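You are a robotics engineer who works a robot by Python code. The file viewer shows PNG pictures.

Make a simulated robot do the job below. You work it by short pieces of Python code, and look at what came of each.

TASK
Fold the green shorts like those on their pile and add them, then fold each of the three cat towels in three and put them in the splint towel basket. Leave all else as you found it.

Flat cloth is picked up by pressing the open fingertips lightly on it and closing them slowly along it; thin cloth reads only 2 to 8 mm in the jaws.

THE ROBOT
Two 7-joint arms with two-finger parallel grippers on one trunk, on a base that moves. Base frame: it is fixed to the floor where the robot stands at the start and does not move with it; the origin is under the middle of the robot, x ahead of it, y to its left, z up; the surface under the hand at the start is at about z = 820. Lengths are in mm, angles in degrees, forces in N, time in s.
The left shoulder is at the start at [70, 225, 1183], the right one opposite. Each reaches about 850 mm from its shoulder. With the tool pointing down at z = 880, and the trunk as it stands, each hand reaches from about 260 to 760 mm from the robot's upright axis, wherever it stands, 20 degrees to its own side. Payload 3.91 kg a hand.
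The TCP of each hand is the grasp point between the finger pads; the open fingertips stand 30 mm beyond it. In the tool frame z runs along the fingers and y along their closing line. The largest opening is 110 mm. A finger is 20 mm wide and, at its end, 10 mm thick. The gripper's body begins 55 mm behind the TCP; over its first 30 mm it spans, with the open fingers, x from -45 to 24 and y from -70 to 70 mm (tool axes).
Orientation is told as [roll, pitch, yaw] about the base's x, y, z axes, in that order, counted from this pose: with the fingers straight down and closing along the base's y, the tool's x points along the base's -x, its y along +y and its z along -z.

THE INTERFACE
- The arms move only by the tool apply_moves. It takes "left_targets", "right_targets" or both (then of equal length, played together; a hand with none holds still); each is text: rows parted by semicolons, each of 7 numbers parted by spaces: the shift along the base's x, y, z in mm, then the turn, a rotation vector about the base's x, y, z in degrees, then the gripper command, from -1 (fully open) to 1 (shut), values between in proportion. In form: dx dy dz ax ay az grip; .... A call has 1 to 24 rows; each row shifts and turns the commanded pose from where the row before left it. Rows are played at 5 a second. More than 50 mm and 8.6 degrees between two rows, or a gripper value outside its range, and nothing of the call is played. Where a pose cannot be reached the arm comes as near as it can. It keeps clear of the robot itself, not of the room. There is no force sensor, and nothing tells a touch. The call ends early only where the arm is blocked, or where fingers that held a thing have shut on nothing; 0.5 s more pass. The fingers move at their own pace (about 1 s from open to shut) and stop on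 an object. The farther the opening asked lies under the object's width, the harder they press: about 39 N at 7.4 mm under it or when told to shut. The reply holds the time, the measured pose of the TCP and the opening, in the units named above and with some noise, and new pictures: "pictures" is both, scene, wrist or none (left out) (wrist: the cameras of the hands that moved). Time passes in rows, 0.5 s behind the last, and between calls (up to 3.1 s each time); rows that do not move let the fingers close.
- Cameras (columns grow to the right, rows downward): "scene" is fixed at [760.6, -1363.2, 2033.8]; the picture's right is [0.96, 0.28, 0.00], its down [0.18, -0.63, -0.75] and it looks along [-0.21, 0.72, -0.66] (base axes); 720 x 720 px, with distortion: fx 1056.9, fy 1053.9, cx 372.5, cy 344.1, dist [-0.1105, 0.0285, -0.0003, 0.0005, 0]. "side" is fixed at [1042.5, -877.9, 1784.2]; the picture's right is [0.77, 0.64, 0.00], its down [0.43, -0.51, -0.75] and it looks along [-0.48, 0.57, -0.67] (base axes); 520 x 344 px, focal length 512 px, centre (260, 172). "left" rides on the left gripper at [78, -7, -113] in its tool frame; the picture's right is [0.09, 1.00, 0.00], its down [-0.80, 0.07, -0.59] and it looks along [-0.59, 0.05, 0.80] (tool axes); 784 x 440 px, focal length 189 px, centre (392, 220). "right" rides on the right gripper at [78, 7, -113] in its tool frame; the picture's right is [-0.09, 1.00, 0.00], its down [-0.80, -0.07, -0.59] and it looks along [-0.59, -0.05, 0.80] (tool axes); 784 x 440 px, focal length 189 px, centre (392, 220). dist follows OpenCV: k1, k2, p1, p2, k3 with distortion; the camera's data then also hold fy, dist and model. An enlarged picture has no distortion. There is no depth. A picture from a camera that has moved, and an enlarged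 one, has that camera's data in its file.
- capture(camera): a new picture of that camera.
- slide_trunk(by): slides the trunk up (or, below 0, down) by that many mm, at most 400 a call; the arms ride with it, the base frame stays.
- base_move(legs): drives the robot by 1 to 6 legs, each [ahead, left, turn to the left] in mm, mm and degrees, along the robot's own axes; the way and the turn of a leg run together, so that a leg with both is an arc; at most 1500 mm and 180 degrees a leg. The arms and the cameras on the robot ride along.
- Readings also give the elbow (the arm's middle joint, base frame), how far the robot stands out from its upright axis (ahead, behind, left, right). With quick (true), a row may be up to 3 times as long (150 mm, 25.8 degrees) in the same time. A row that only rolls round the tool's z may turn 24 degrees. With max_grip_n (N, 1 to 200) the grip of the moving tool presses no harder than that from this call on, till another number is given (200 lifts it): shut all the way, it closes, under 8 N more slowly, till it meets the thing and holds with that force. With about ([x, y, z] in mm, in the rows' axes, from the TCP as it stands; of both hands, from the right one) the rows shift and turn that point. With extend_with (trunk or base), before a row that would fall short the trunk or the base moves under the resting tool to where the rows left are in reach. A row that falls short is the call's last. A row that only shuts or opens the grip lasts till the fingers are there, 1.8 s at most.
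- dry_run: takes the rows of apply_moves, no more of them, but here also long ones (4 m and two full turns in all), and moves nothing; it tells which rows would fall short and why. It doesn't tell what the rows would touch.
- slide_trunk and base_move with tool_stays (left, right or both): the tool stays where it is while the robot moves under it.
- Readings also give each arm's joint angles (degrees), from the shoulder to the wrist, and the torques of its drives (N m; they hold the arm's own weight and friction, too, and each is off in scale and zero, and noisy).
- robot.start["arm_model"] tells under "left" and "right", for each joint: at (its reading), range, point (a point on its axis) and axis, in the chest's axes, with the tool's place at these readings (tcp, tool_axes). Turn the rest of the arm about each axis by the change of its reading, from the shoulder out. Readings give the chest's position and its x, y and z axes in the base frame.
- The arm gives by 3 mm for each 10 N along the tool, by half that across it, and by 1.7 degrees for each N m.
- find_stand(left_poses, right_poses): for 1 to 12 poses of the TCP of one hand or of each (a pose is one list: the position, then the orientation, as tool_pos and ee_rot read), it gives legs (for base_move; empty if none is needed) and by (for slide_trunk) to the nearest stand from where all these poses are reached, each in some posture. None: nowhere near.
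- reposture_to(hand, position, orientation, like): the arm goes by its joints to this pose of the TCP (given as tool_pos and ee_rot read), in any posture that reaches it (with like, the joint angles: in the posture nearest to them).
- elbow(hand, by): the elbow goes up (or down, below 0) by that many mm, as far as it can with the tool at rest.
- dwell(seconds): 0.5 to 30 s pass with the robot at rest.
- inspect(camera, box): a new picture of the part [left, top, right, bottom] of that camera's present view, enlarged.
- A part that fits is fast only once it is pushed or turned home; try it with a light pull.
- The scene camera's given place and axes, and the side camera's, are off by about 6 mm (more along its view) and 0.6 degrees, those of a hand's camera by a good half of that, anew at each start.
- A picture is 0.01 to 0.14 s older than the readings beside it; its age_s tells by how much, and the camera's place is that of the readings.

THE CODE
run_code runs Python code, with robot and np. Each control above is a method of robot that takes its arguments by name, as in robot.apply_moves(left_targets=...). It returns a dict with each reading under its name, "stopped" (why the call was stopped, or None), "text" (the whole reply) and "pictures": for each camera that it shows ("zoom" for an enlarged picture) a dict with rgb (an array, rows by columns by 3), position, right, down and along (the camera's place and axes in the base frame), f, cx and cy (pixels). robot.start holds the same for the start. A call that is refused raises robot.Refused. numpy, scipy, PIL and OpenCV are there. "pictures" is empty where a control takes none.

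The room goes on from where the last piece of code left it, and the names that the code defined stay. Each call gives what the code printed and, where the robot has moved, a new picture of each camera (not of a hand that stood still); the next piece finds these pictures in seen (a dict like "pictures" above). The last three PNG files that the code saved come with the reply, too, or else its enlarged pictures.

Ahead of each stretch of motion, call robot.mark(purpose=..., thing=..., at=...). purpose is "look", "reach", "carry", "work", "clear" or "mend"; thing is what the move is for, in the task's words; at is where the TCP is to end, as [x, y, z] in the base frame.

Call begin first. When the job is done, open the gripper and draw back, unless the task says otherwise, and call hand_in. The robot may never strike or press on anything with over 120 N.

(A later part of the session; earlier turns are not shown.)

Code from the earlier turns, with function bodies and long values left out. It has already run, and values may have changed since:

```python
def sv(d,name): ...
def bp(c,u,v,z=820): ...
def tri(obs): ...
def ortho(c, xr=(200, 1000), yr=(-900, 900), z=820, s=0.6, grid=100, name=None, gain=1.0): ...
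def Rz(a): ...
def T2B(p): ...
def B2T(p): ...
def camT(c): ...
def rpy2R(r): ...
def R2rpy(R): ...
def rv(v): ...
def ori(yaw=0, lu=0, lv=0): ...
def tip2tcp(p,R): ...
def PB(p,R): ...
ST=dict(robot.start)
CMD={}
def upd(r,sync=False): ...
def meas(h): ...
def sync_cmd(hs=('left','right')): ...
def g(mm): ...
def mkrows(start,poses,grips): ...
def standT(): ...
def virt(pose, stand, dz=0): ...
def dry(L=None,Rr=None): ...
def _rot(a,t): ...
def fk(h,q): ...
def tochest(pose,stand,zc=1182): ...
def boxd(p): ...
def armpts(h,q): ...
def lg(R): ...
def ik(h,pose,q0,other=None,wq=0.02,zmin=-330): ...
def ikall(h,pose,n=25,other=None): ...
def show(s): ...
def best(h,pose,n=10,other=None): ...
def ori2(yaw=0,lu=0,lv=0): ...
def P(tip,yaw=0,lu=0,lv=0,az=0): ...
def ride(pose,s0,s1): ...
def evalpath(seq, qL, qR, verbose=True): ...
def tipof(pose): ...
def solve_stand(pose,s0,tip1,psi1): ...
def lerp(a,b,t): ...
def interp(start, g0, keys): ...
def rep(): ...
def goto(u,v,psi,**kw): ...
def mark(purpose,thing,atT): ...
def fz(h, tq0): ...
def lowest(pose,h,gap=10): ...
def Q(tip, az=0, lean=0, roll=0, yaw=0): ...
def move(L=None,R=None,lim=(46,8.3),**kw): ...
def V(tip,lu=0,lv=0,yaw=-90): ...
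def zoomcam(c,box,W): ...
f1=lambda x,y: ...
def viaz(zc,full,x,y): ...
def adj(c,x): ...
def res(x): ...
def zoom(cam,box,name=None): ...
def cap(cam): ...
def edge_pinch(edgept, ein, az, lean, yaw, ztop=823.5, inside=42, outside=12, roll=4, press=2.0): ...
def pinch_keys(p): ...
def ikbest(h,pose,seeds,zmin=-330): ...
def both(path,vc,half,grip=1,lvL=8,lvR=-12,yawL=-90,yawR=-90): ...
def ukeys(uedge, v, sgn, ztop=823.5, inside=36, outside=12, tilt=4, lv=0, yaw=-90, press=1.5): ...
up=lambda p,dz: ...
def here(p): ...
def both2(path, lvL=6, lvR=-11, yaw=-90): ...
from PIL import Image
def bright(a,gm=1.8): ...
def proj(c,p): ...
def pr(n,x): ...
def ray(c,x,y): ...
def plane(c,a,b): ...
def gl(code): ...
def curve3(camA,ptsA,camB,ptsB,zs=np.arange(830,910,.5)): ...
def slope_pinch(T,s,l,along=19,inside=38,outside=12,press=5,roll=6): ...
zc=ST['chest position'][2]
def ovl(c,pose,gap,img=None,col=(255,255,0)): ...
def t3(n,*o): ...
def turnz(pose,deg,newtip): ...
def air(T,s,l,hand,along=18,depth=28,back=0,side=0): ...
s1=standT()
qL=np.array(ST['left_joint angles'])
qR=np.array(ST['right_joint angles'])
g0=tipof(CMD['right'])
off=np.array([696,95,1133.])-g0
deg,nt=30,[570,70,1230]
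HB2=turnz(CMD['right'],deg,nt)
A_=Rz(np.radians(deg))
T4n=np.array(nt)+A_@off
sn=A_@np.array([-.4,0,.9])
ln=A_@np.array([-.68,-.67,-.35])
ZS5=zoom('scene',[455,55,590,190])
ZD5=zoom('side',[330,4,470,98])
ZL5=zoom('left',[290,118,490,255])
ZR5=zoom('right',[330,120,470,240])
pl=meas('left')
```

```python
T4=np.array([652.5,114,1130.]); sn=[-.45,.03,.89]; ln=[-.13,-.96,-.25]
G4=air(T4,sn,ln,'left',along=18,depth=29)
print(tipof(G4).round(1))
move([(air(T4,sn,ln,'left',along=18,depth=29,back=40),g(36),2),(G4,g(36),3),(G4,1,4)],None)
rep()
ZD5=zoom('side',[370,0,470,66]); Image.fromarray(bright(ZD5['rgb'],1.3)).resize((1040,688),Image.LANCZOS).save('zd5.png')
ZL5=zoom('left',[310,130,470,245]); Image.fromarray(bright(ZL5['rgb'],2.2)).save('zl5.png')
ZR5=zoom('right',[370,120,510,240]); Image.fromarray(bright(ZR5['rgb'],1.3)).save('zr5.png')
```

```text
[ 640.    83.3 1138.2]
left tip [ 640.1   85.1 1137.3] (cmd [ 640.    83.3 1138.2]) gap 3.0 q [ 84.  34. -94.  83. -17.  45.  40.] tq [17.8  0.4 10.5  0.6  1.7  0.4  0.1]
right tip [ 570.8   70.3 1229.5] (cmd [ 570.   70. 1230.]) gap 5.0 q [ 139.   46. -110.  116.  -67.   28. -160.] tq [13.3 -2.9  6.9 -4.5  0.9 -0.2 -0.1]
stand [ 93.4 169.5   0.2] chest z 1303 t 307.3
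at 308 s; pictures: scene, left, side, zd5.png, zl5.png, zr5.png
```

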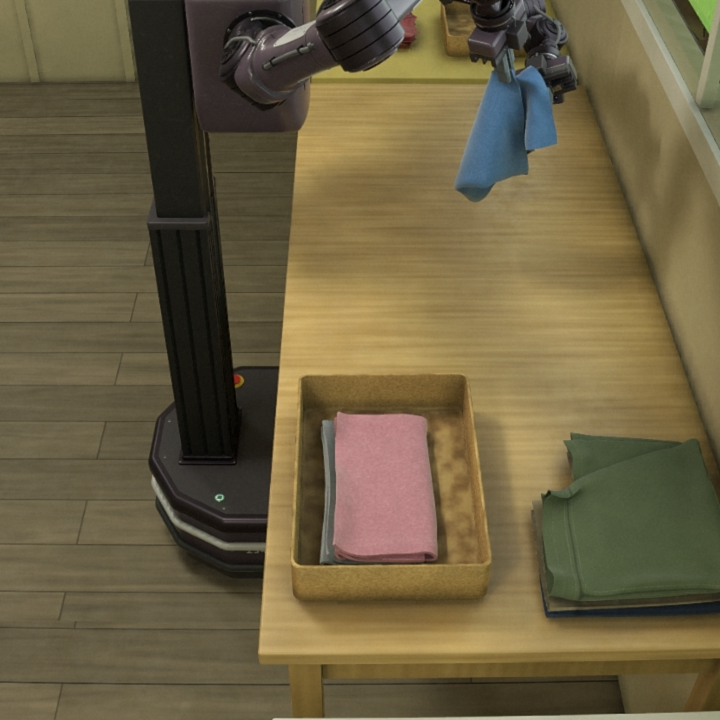

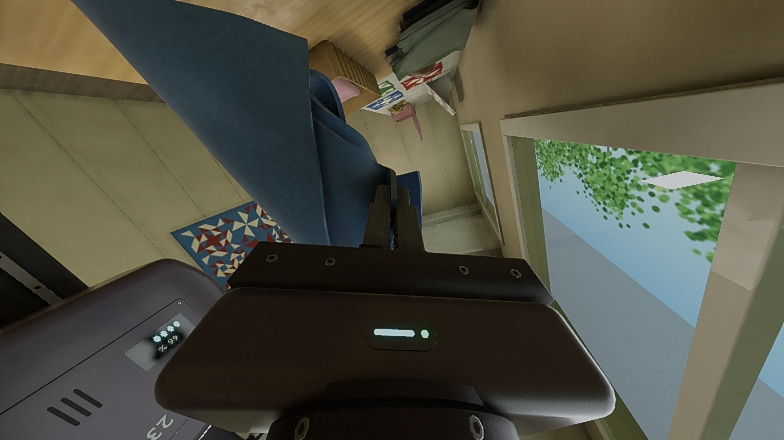

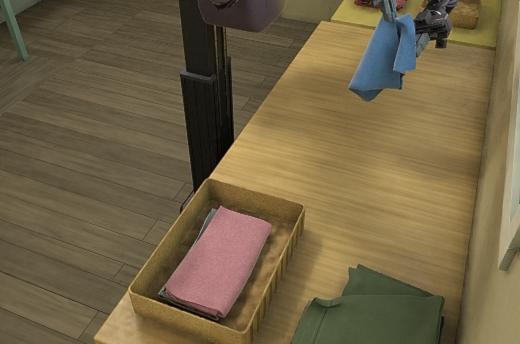

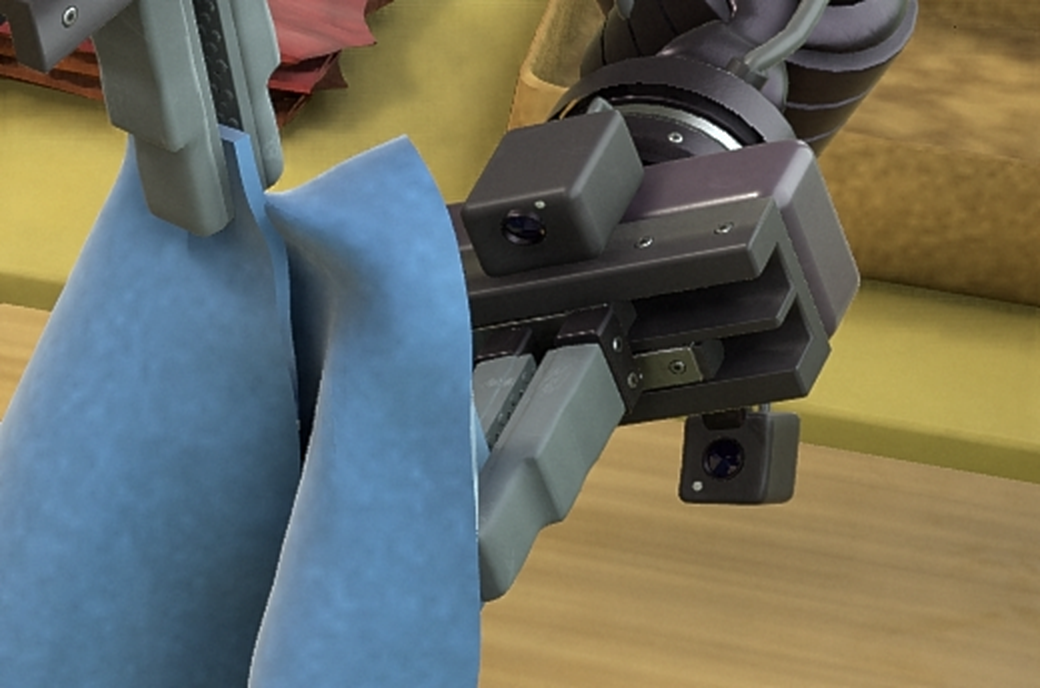

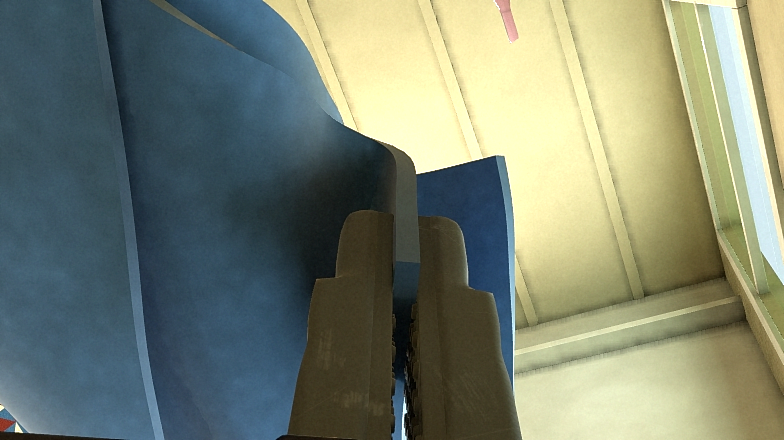

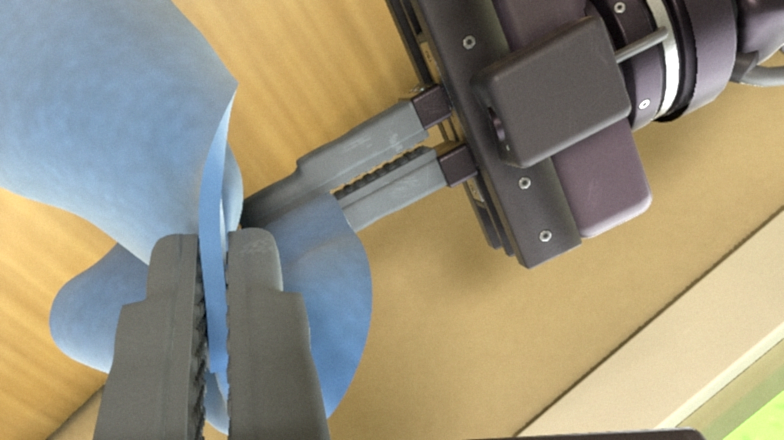

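```python
HL=P([640,285,1335],-90,-42,12)
WR=P([495,35,1130],-90,-10,-45)
R1=(CMD['right'][0]+np.array([-25,-20,25.]),CMD['right'][1])
qL=np.array(ST['left_joint angles']); qR=np.array(ST['right_joint angles']); s1=standT()
evalpath([(lerp(CMD['left'],HL,t),lerp(R1,WR,t),s1,zc) for t in (0,.33,.66,1)],qL,qR)
mark('clear','blue cat towel',tipof(R1))
move(None,[(CMD['right'],g(40),3)])
mark('carry','blue cat towel',tipof(HL))
move([(lerp(CMD['left'],HL,.15),1,2),(HL,1,9)],[(lerp(R1,WR,.08),g(50),2),(WR,g(50),9)])
rep()
ZS5=zoom('scene',[440,0,660,220]); Image.fromarray(bright(ZS5['rgb'],1.4)).save('zs5.png')
ZD5=zoom('side',[330,0,510,119]); Image.fromarray(bright(ZD5['rgb'],1.3)).resize((1040,688),Image.LANCZOS).save('zd5.png')
```

```text
L [ 83.  33. -95.  80. -17.  47.  40.] err 0.0 mar 52 clr 238 elbow [328. 369. -31.] 
   R [ 151.   47. -119.  117.  -63.   35. -160.] err 0.0 mar 12 clr 158 elbow [ 182. -433.  186.] | apart 137
L [ 98.  47. -93. 102. -32.  23.  50.] err 0.0 mar 42 clr 247 elbow [282. 429.  33.] 
   R [ 145.   57. -120.  122.  -58.   33. -142.] err 0.0 mar 22 clr 179 elbow [ 177. -470.  139.] | apart 131
L [116.  50. -91. 110. -55.   9.  64.] err 0.0 mar 29 clr 211 elbow [254. 439.  93.] 
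   R [ 138.   69. -122.  127.  -53.   30. -127.] err 0.0 mar 17 clr 201 elbow [ 156. -502.   84.] | apart 201
L [ 147.   40. -110.  110.  -68.   10.   78.] err 0.0 mar 16 clr 157 elbow [203. 402. 200.] 
   R [ 131.   82. -126.  132.  -46.   25. -115.] err 0.0 mar 12 clr 204 elbow [ 117. -522.   28.] | apart 269
left tip [ 638.9  286.1 1335.2] (cmd [ 640.  285. 1335.]) gap 3.0 q [139.  42. -98. 110. -76.   6.  76.] tq [11.8 -1.7  7.8 -6.1  1.  -0.8  0.1]
right tip [ 494.    35.  1130.4] (cmd [ 495.   35. 1130.]) gap 50.0 q [ 122.   86. -115.  134.  -49.   24. -116.] tq [ 8.8 -5.4  6.6 -1.   1.5  0.3  0. ]
stand [ 93.4 169.5   0.2] chest z 1304 t 313.2
at 314 s; pictures: scene, right, left, side, zs5.png, zd5.png
```

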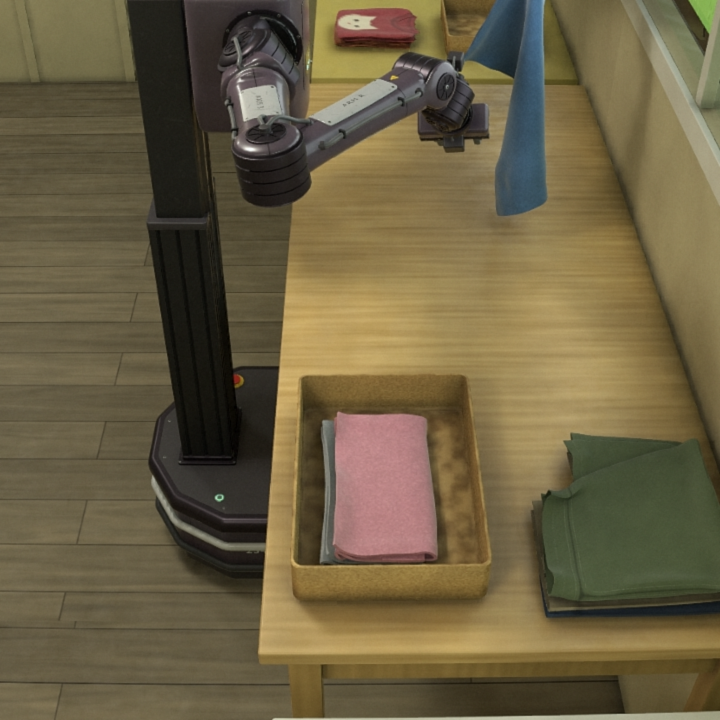

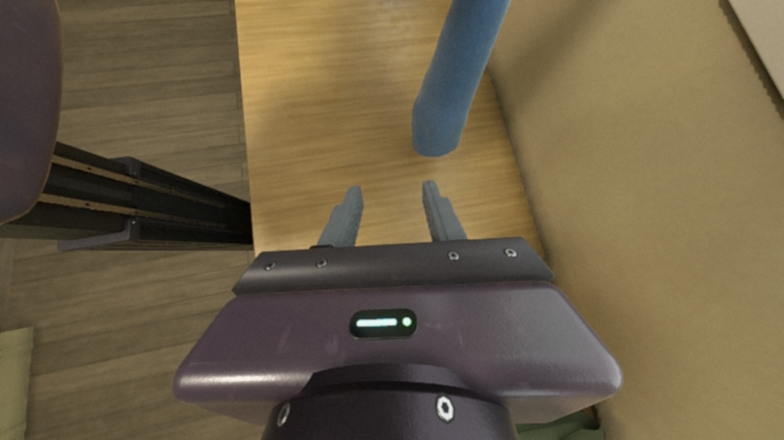

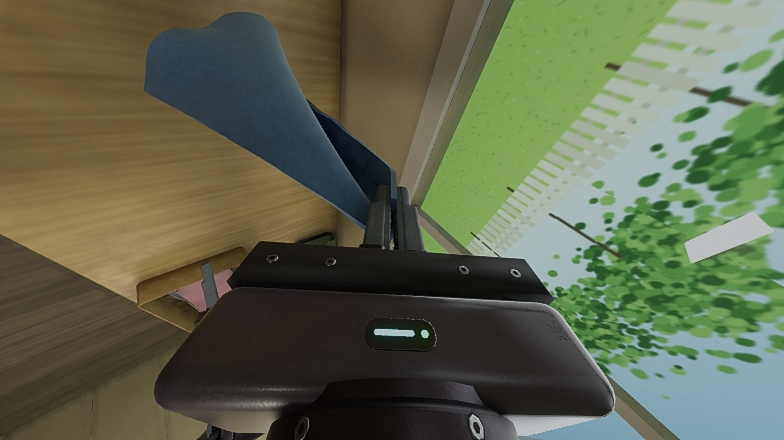

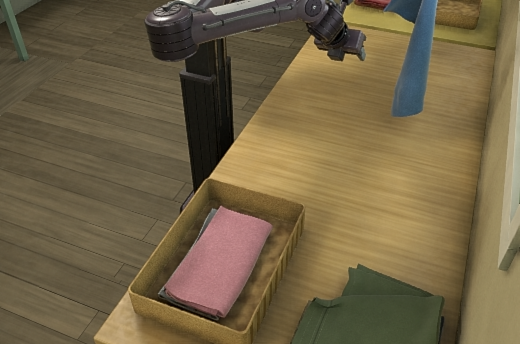

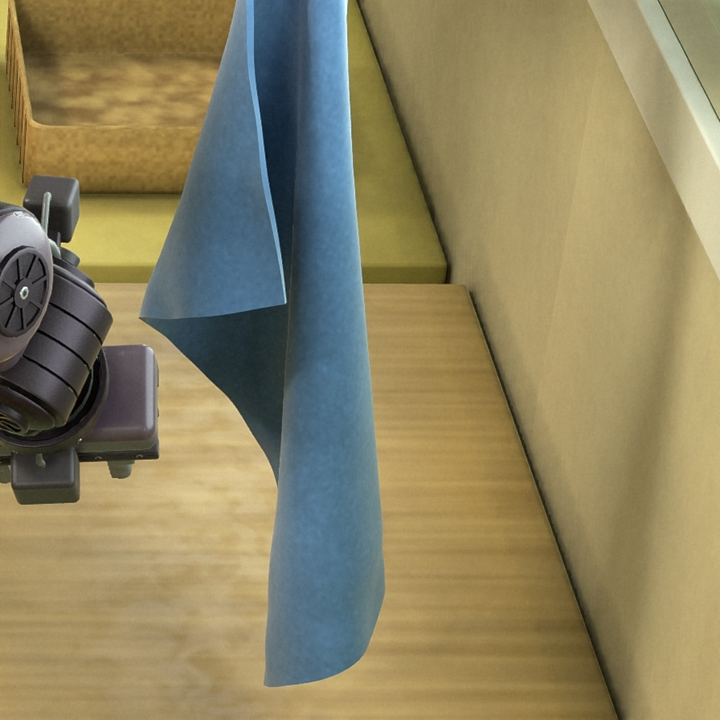

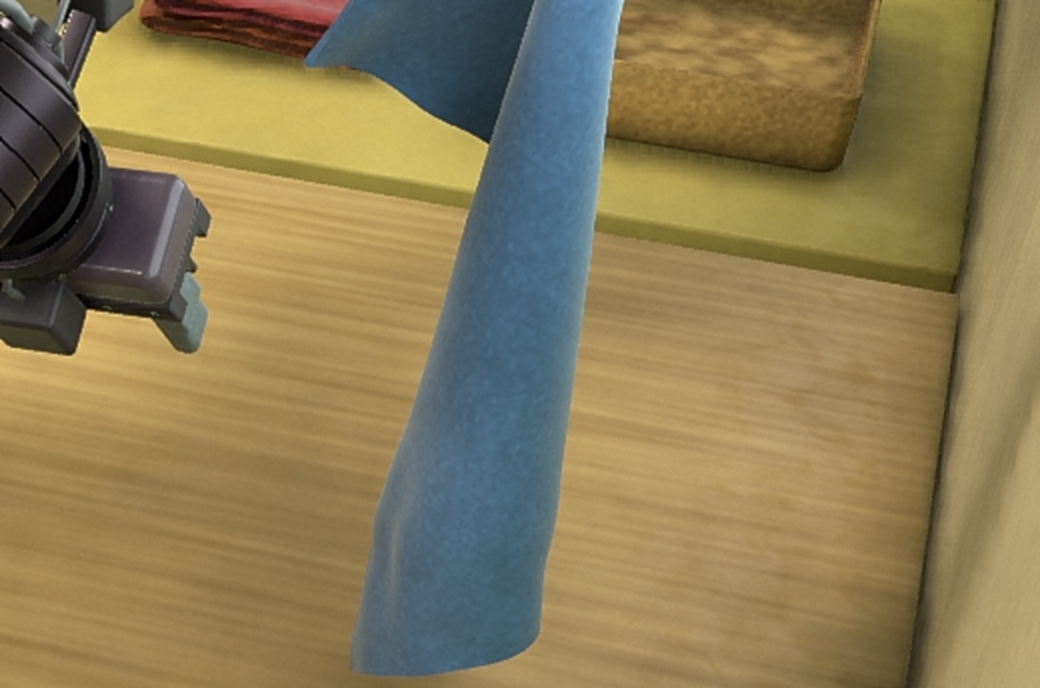

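```python
ZL5=zoom('left',[120,0,420,235]); Image.fromarray(bright(ZL5['rgb'],2.2)).save('zl5.png')
ZS6=zoom('scene',[455,0,565,110]); Image.fromarray(bright(ZS6['rgb'],1.6)).save('zs6.png')
ZD6=zoom('side',[370,0,450,53]); Image.fromarray(bright(ZD6['rgb'],1.4)).resize((1040,688),Image.LANCZOS).save('zd6.png')
Lc=cap('left')
t3('T2',(ZS5,287,303),(Lc,145,92))
t3('fold',(ZS5,140,318),(ZD5,153,33))
t3('fold+L',(ZS5,140,318),(ZD5,153,33),(Lc,150,40))
t3('bottom',(ZS5,265,686),(ZD5,177,335))
```

```text
T2 [ 576.8  275.5 1103.6] [69.8, 69.8]
fold [ 541.8   84.5 1210.4] [23.0, 23.0]
fold+L [ 535.8  319.3 1097.6] [43.4, 37.8, 10.5]
bottom [621.4  53.7 966.4] [5.3, 5.3]
at 318 s; pictures: zl5.png, zs6.png, zd6.png
```

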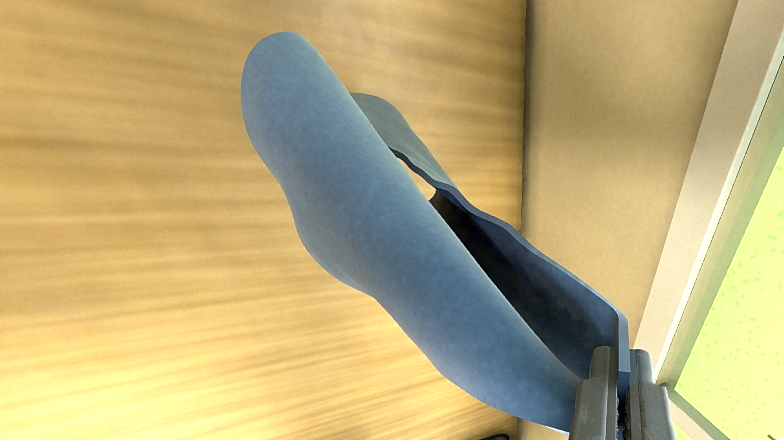

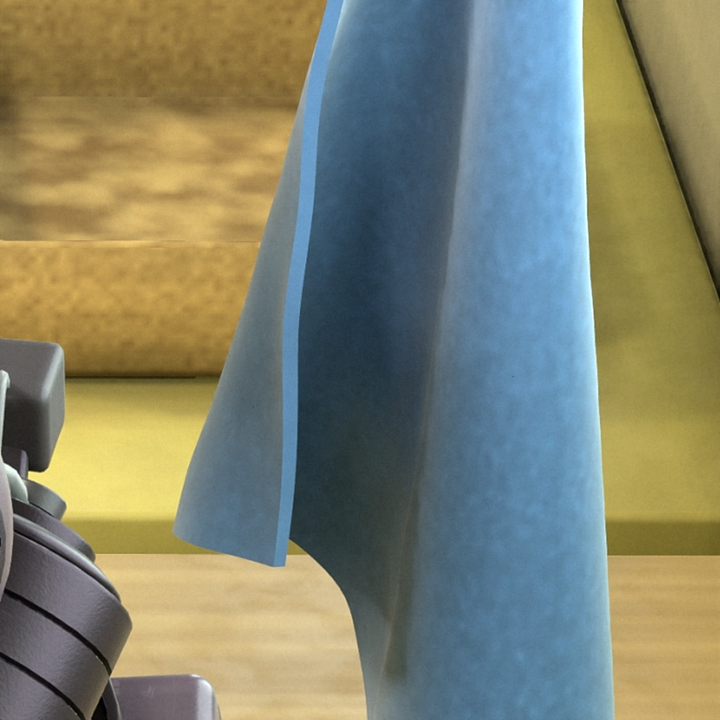

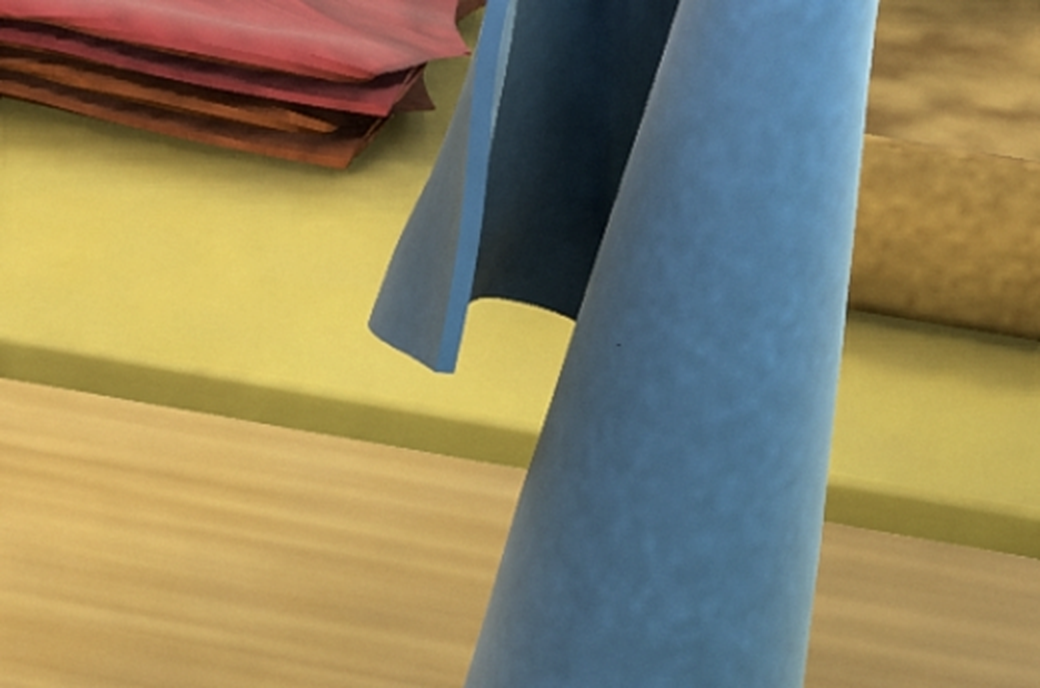

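```python
ZS7=zoom('scene',[455,0,565,110]); Image.fromarray(bright(ZS7['rgb'],1.6)).save('zs6.png')
ZD7=zoom('side',[370,0,450,53]); Image.fromarray(bright(ZD7['rgb'],1.4)).resize((1040,688),Image.LANCZOS).save('zd6.png')
ZL7=zoom('left',[120,0,420,235]); Image.fromarray(bright(ZL7['rgb'],2.2)).save('zl5.png')
ZR7=zoom('right',[380,0,560,170])
t3('T2 old',(ZS6,279,566),(ZD6,222,186))
t3('fold old',(ZS6,175,533),(ZD6,185,163))
```

```text
T2 old [ 588.   268.4 1109.6] [2.7, 2.7]
fold old [ 563.8  326.6 1090.2] [2.5, 2.5]
at 322 s; pictures: zs6.png, zd6.png, zl5.png
```

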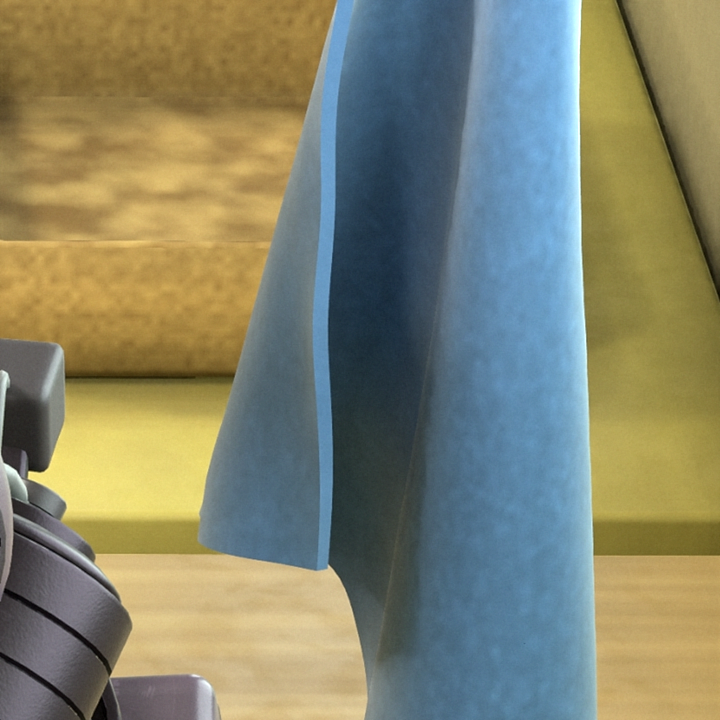

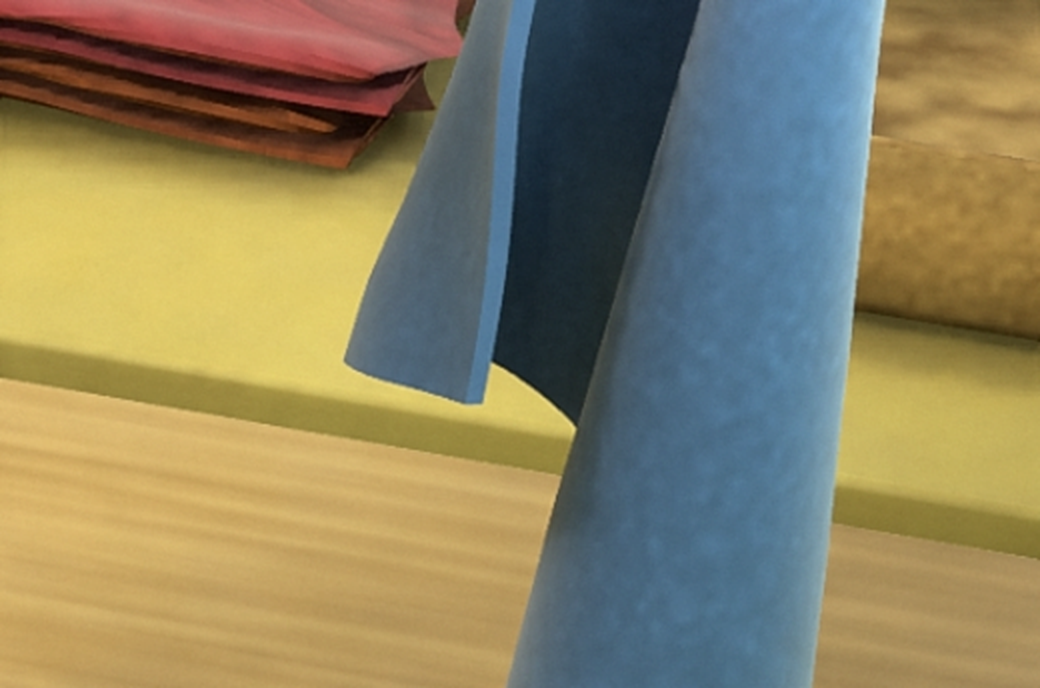

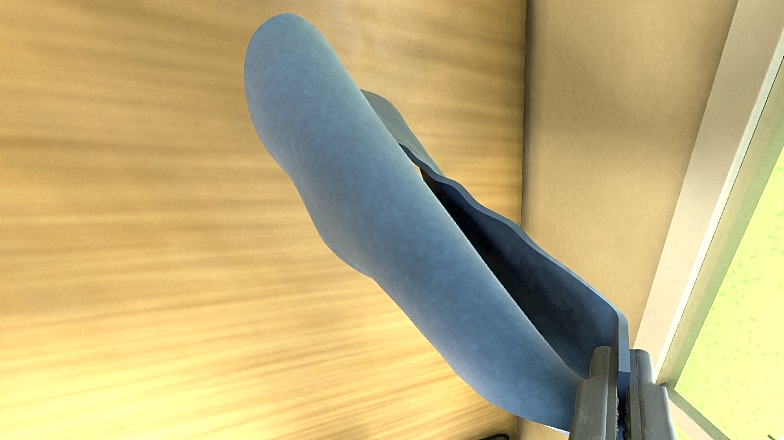

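```python
r=robot.dwell(seconds=4); upd(r)
a=[zoom('scene',[455,0,565,110])['rgb'] for _ in range(2)]
print(np.abs(a[0].astype(int)-a[1]).mean())
ZS7=zoom('scene',[455,0,565,110]); Image.fromarray(bright(ZS7['rgb'],1.6)).save('zs6.png')
ZD7=zoom('side',[370,0,450,53]); Image.fromarray(bright(ZD7['rgb'],1.4)).resize((1040,688),Image.LANCZOS).save('zd6.png')
ZL7=zoom('left',[120,0,420,235]); Image.fromarray(bright(ZL7['rgb'],2.2)).save('zl5.png')
```

```text
1.339014274691358
at 329 s; pictures: scene, side, zs6.png, zd6.png, zl5.png
```

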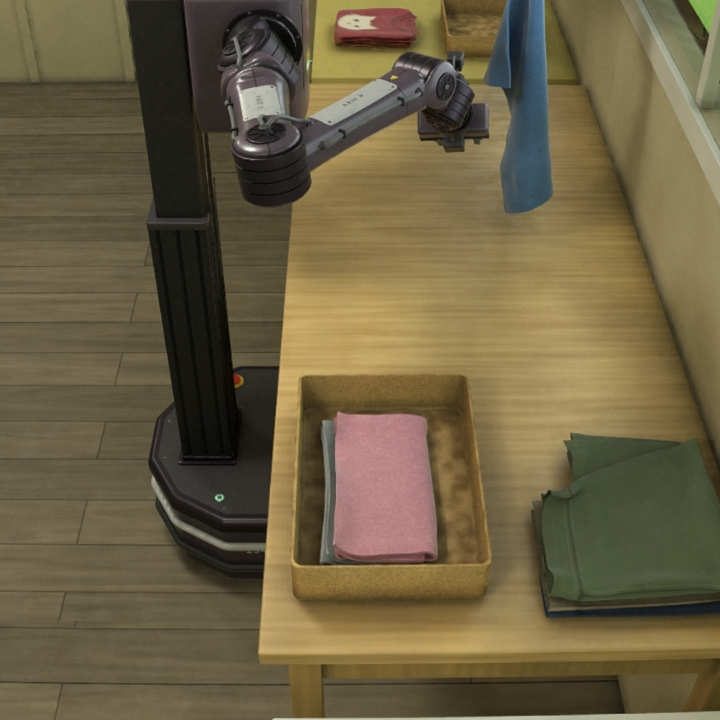

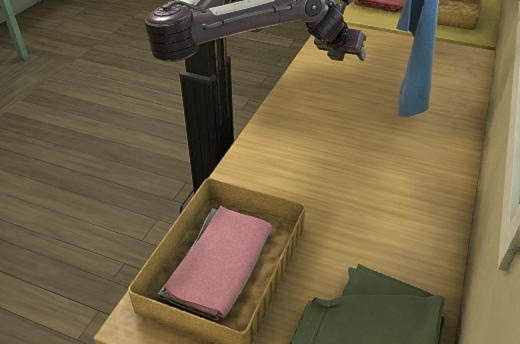

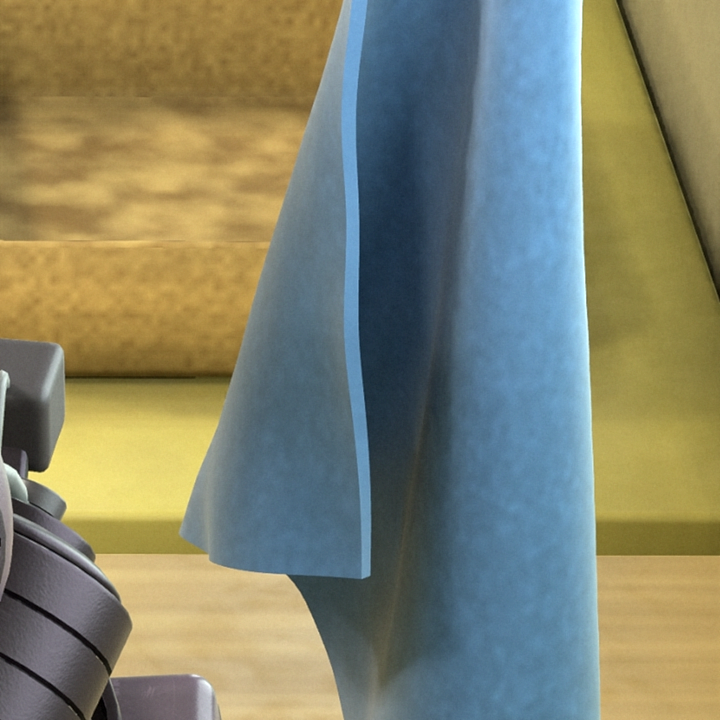

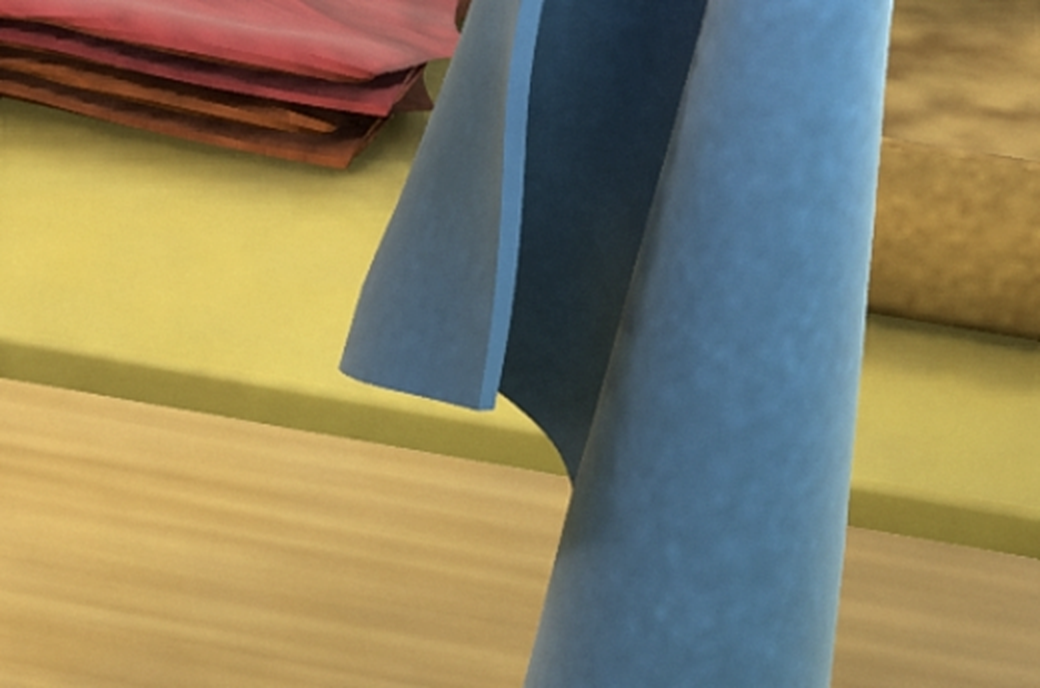

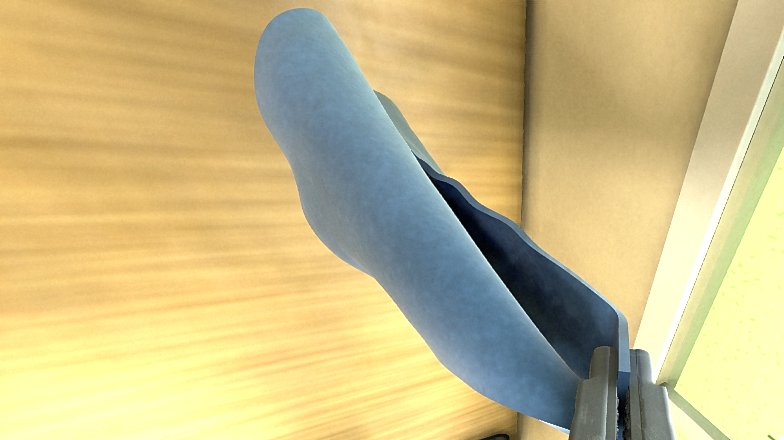

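```python
T2=t3('T2',(ZS7,366,577),(ZD7,243.5,204.5))
F2=t3('fold',(ZS7,181,533),(ZD7,171,186))
t3('fold b',(ZS7,210,560),(ZD7,173,187))
print(proj(ZL7,T2),proj(ZL7,F2))
print('short edge'); curve3(ZS7,[(366,577),(364,450),(352,340),(350,150),(360,0)],ZD7,[(243.5,204.5),(250,160),(256,110),(259,50),(266,0),(274,-50),(282,-100)],zs=np.arange(1080,1300,1.))
print('tube near side'); 
S_=cap('scene'); D_=cap('side'); R_=cap('right')
t3('bottom',(S_,505,212),(D_,399,115))
ZS8=zoom('scene',[455,0,565,110]); Image.fromarray(bright(ZS8['rgb'],1.6)).save('zs6.png')
ZR7=zoom('right',[380,0,560,170]);Image.fromarray(bright(ZR7['rgb'],1.3)).save('zr6.png')
```

```text
T2 [ 604.6  210.3 1133.4] [0.2, 0.2]
fold [ 562.8  307.9 1093.4] [3.3, 3.3]
fold b [ 567.5  270.7 1107.3] [0.1, 0.1]
[407.75700305 302.54944405] [271.70743465 130.8976613 ]
short edge
(366, 577) [ 604.7  210.8 1133. ] 1.0
(364, 450) [ 601.5  217.1 1169. ] 0.4
(352, 340) [ 596.8  228.  1197. ] 0.3
(350, 150) [ 593.1  241.2 1247. ] 0.0
(360, 0) [ 597.2  276.5 1275. ] 98.4
tube near side
bottom [624.6 267.3 823. ] [0.0, 0.0]
at 329 s; pictures: zs6.png, zr6.png
```

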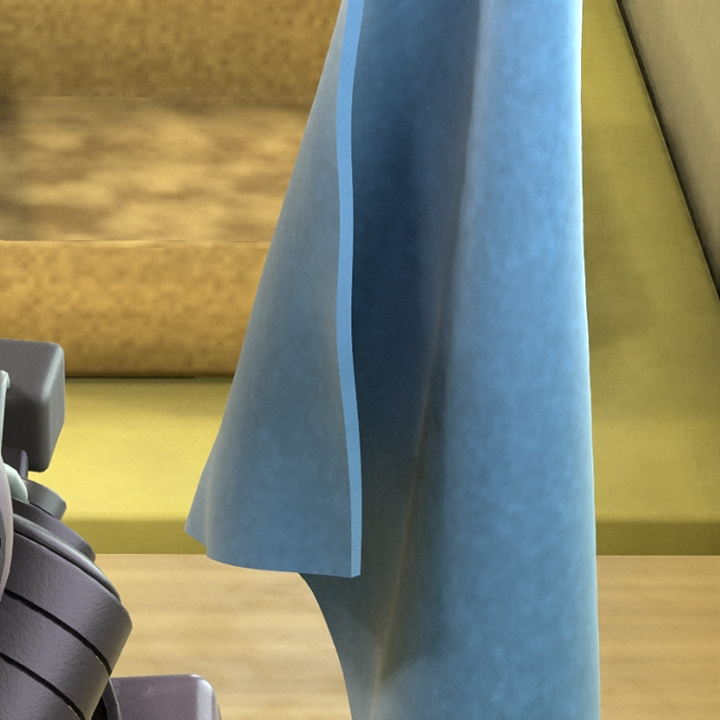

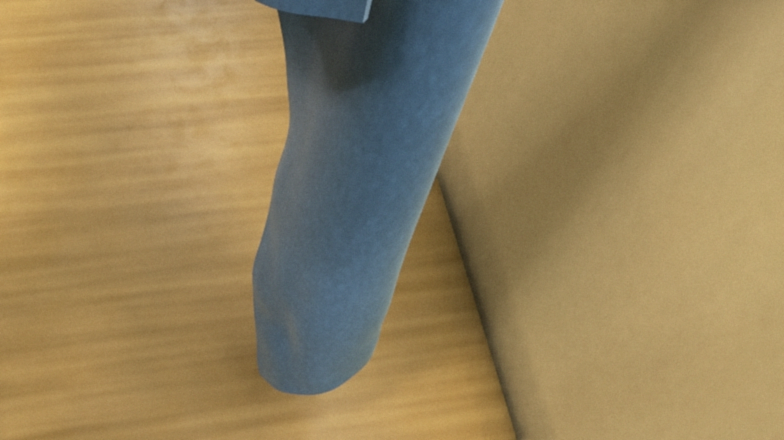

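```python
T2=t3('T2',(ZS8,356,576),(ZR7,366,21))
print('long edge'); curve3(ZR7,[(366,21),(320,17),(280,10),(257,0)],ZS8,[(356,576),(300,573),(240,567),(208,557),(186,530)],zs=np.arange(1060,1160,.5))
sn=[-.08,.3,.95]; ln=[-.25,.93,-.3]
G2=air(T2,sn,ln,'right',along=18,depth=29); pre=air(T2,sn,ln,'right',along=18,depth=29,back=85)
print(tipof(G2).round(),tipof(pre).round(),G2[1].T.round(2))
qL=np.array(ST['left_joint angles']); qR=np.array(ST['right_joint angles'])
HRn=P([640,50,1335],-90,-42,-15)
evalpath([(CMD['left'],x,s1,zc) for x in (pre,G2,lerp(G2,HRn,.5),HRn)],qL,qR)
```

```text
T2 [ 604.7  227.5 1126. ] [1.3, 1.3]
long edge
(366, 21) [ 605.2  228.1 1127. ] 8.8
(320, 17) [ 599.3  260.8 1108. ] 0.0
(280, 10) [ 586.1  278.9 1100. ] 0.1
(257, 0) [ 585.4  312.9 1083. ] 0.0
[ 596.  259. 1135.] [ 617.  181. 1160.] [[-0.08  0.29  0.95]
 [ 0.97  0.26 -0.  ]
 [-0.25  0.92 -0.3 ]]
L [ 148.   40. -112.  110.  -67.   11.   78.] err 0.0 mar 17 clr 156 elbow [200. 401. 203.] 
   R [  91.   41.  -99.   83.  -23.   59. -117.] err 0.0 mar 48 clr 256 elbow [ 306. -409.    2.] | apart 182
L [ 150.   39. -114.  110.  -65.   11.   79.] err 0.0 mar 19 clr 154 elbow [194. 399. 209.] 
   R [  87.   33.  -98.   85.  -20.   49. -114.] err 0.0 mar 49 clr 243 elbow [ 328. -375.  -18.] | apart 128
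L [ 150.   39. -115.  110.  -64.   12.   79.] err 0.0 mar 20 clr 153 elbow [193. 399. 209.] 
   R [ 114.   48.  -97.  107.  -46.   22. -108.] err 0.0 mar 37 clr 230 elbow [ 264. -438.   84.] | apart 108
L [ 150.   39. -115.  110.  -64.   12.   79.] err 0.0 mar 20 clr 153 elbow [193. 399. 209.] 
   R [ 147.   43. -110.  111.  -66.   10. -101.] err 0.0 mar 18 clr 162 elbow [ 199. -417.  192.] | apart 128
at 329 s; pictures: none, as the robot has not moved
```

```python
sn=[-.1,.25,.96]; ln=[-.27,.92,-.3]
mark('reach','blue cat towel',tipof(air(T2,sn,ln,'right')))
pre=air(T2,sn,ln,'right',along=18,depth=29,back=70)
move(None,[(pre,g(44),7)])
rep()
ZR7=zoom('right',[300,100,500,245]);Image.fromarray(bright(ZR7['rgb'],1.3)).save('zr6.png')
ZS8=zoom('scene',[455,0,565,110]); Image.fromarray(bright(ZS8['rgb'],1.6)).save('zs6.png')
ZL7=zoom('left',[150,40,420,260]); Image.fromarray(bright(ZL7['rgb'],2.2)).save('zl5.png')
```

```text
left tip [ 640.2  287.5 1334.5] (cmd [ 640.  285. 1335.]) gap 3.0 q [139.  42. -98. 111. -76.   7.  76.] tq [12.4 -2.1  8.2 -5.5  0.9 -0.7  0.2]
right tip [ 615.1  196.5 1154.5] (cmd [ 613.8  194.9 1155.4]) gap 44.0 q [  96.   41. -108.   87.  -11.   58. -111.] tq [18.8 -1.   8.6 -0.9  1.7  0.4 -0. ]
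stand [ 93.4 169.5   0.2] chest z 1303 t 331.7
at 332 s; pictures: scene, right, side, zr6.png, zs6.png, zl5.png
```

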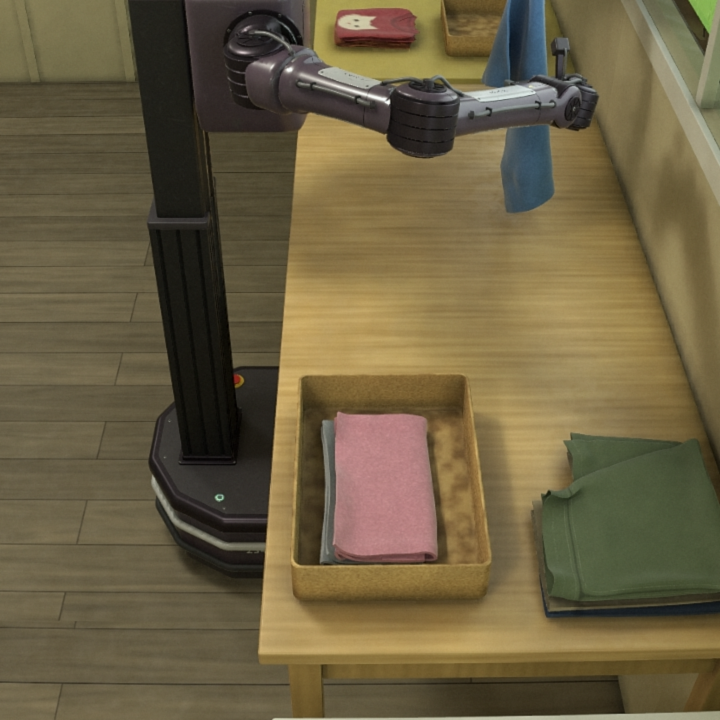

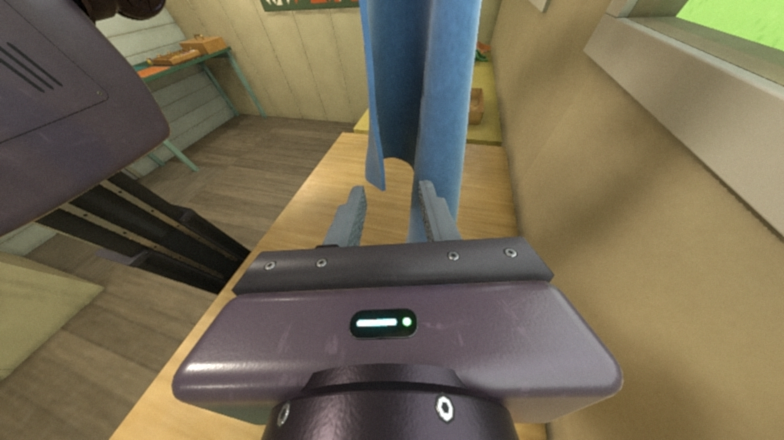

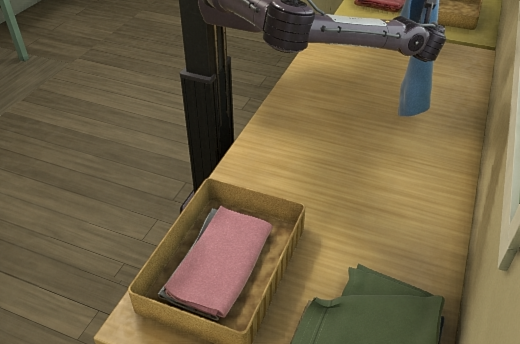

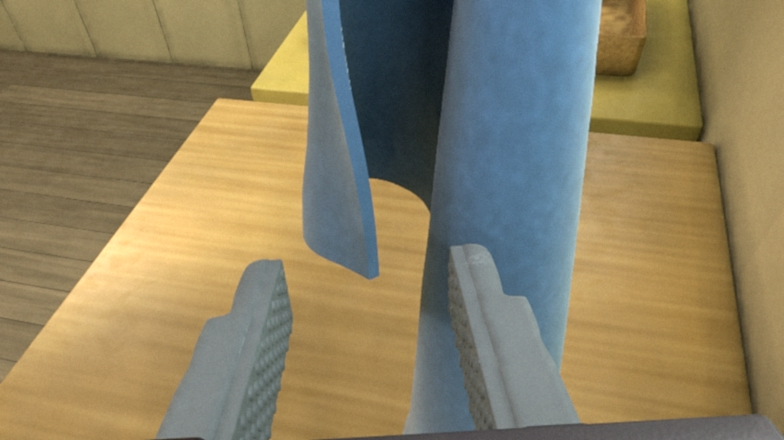

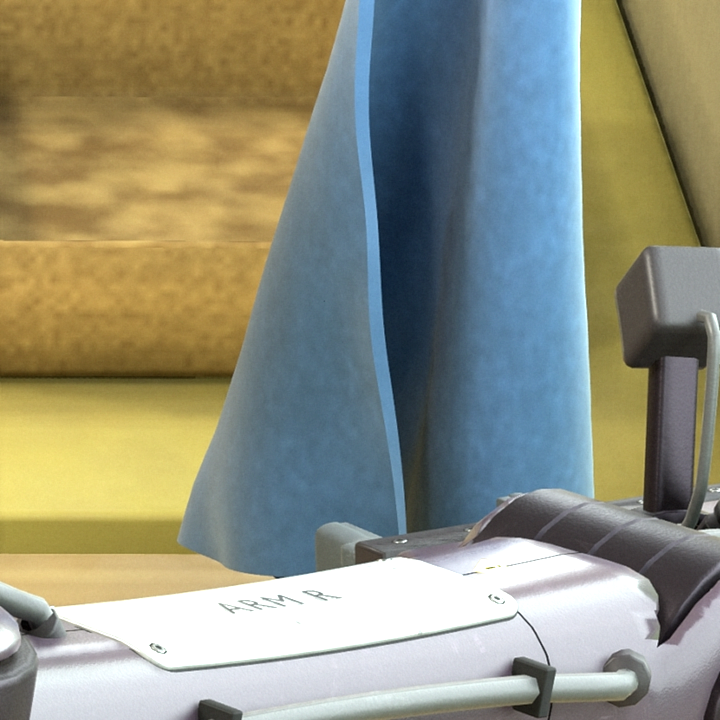

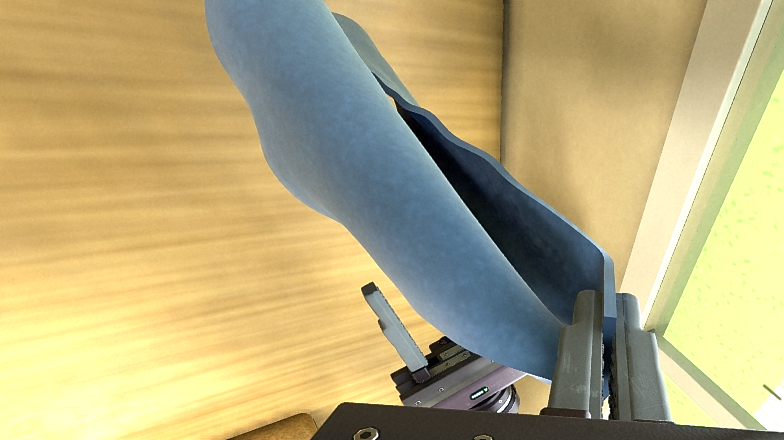

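```python
print(proj(ZR7,T2))
o_,d_=ray(ZR7,374,277); T2b=o_+d_*((T2-o_)@d_); print(T2b.round(1))
ZR8=zoom('right',[300,100,500,245]);Image.fromarray(bright(ZR8['rgb'],1.3)).save('zr6.png')
G2=air([606.5,T2b[1],T2b[2]],sn,ln,'right',along=18,depth=30)
print(tipof(G2).round(1))
I=ovl(ZR8,G2,44); I.save('ov.png')
```

```text
[365.60720119 275.09423065]
[ 607.6  227.7 1125.4]
[ 596.5  260.2 1133.6]
at 334 s; pictures: zr6.png, ov.png
```

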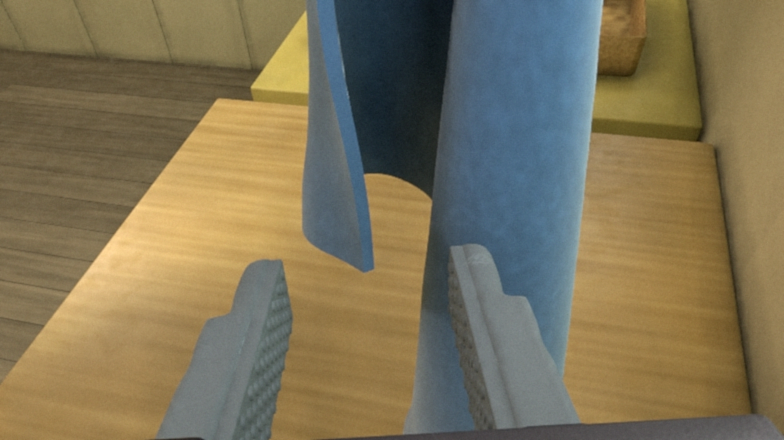

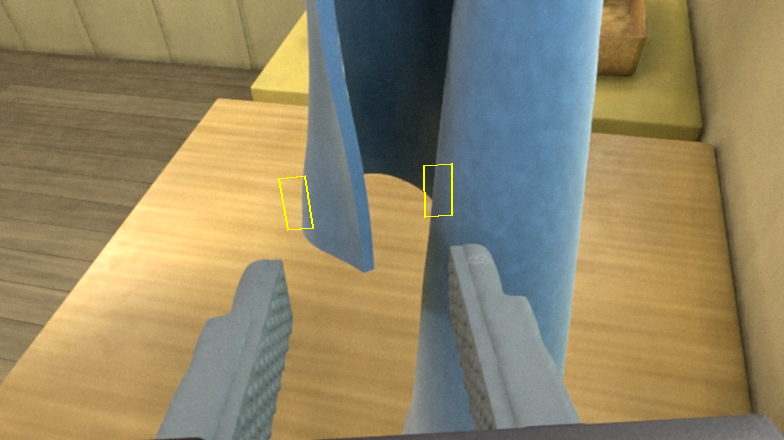

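```python
Tq=[606.5,T2b[1]+1,T2b[2]]
G2=air(Tq,sn,ln,'right',along=18,depth=30,side=-6)
move(None,[(air(Tq,sn,ln,'right',along=18,depth=30,side=-3,back=30),g(40),2),(G2,g(40),2),(G2,1,4)])
rep()
ZR8=zoom('right',[320,120,470,245]);Image.fromarray(bright(ZR8['rgb'],1.3)).save('zr6.png')
```

```text
left tip [ 639.6  287.5 1334.8] (cmd [ 640.  285. 1335.]) gap 3.0 q [139.  42. -98. 111. -76.   7.  76.] tq [12.  -2.   7.8 -6.1  0.9 -0.8  0.2]
right tip [ 591.   260.2 1133.6] (cmd [ 590.7  259.5 1133.4]) gap 3.8 q [  92.   35. -106.   89.  -10.   49. -110.] tq [19.7  0.2  8.9 -0.   1.7  0.2 -0. ]
stand [ 93.4 169.5   0.2] chest z 1303 t 347.0
at 347 s; pictures: scene, right, side, zr6.png
```

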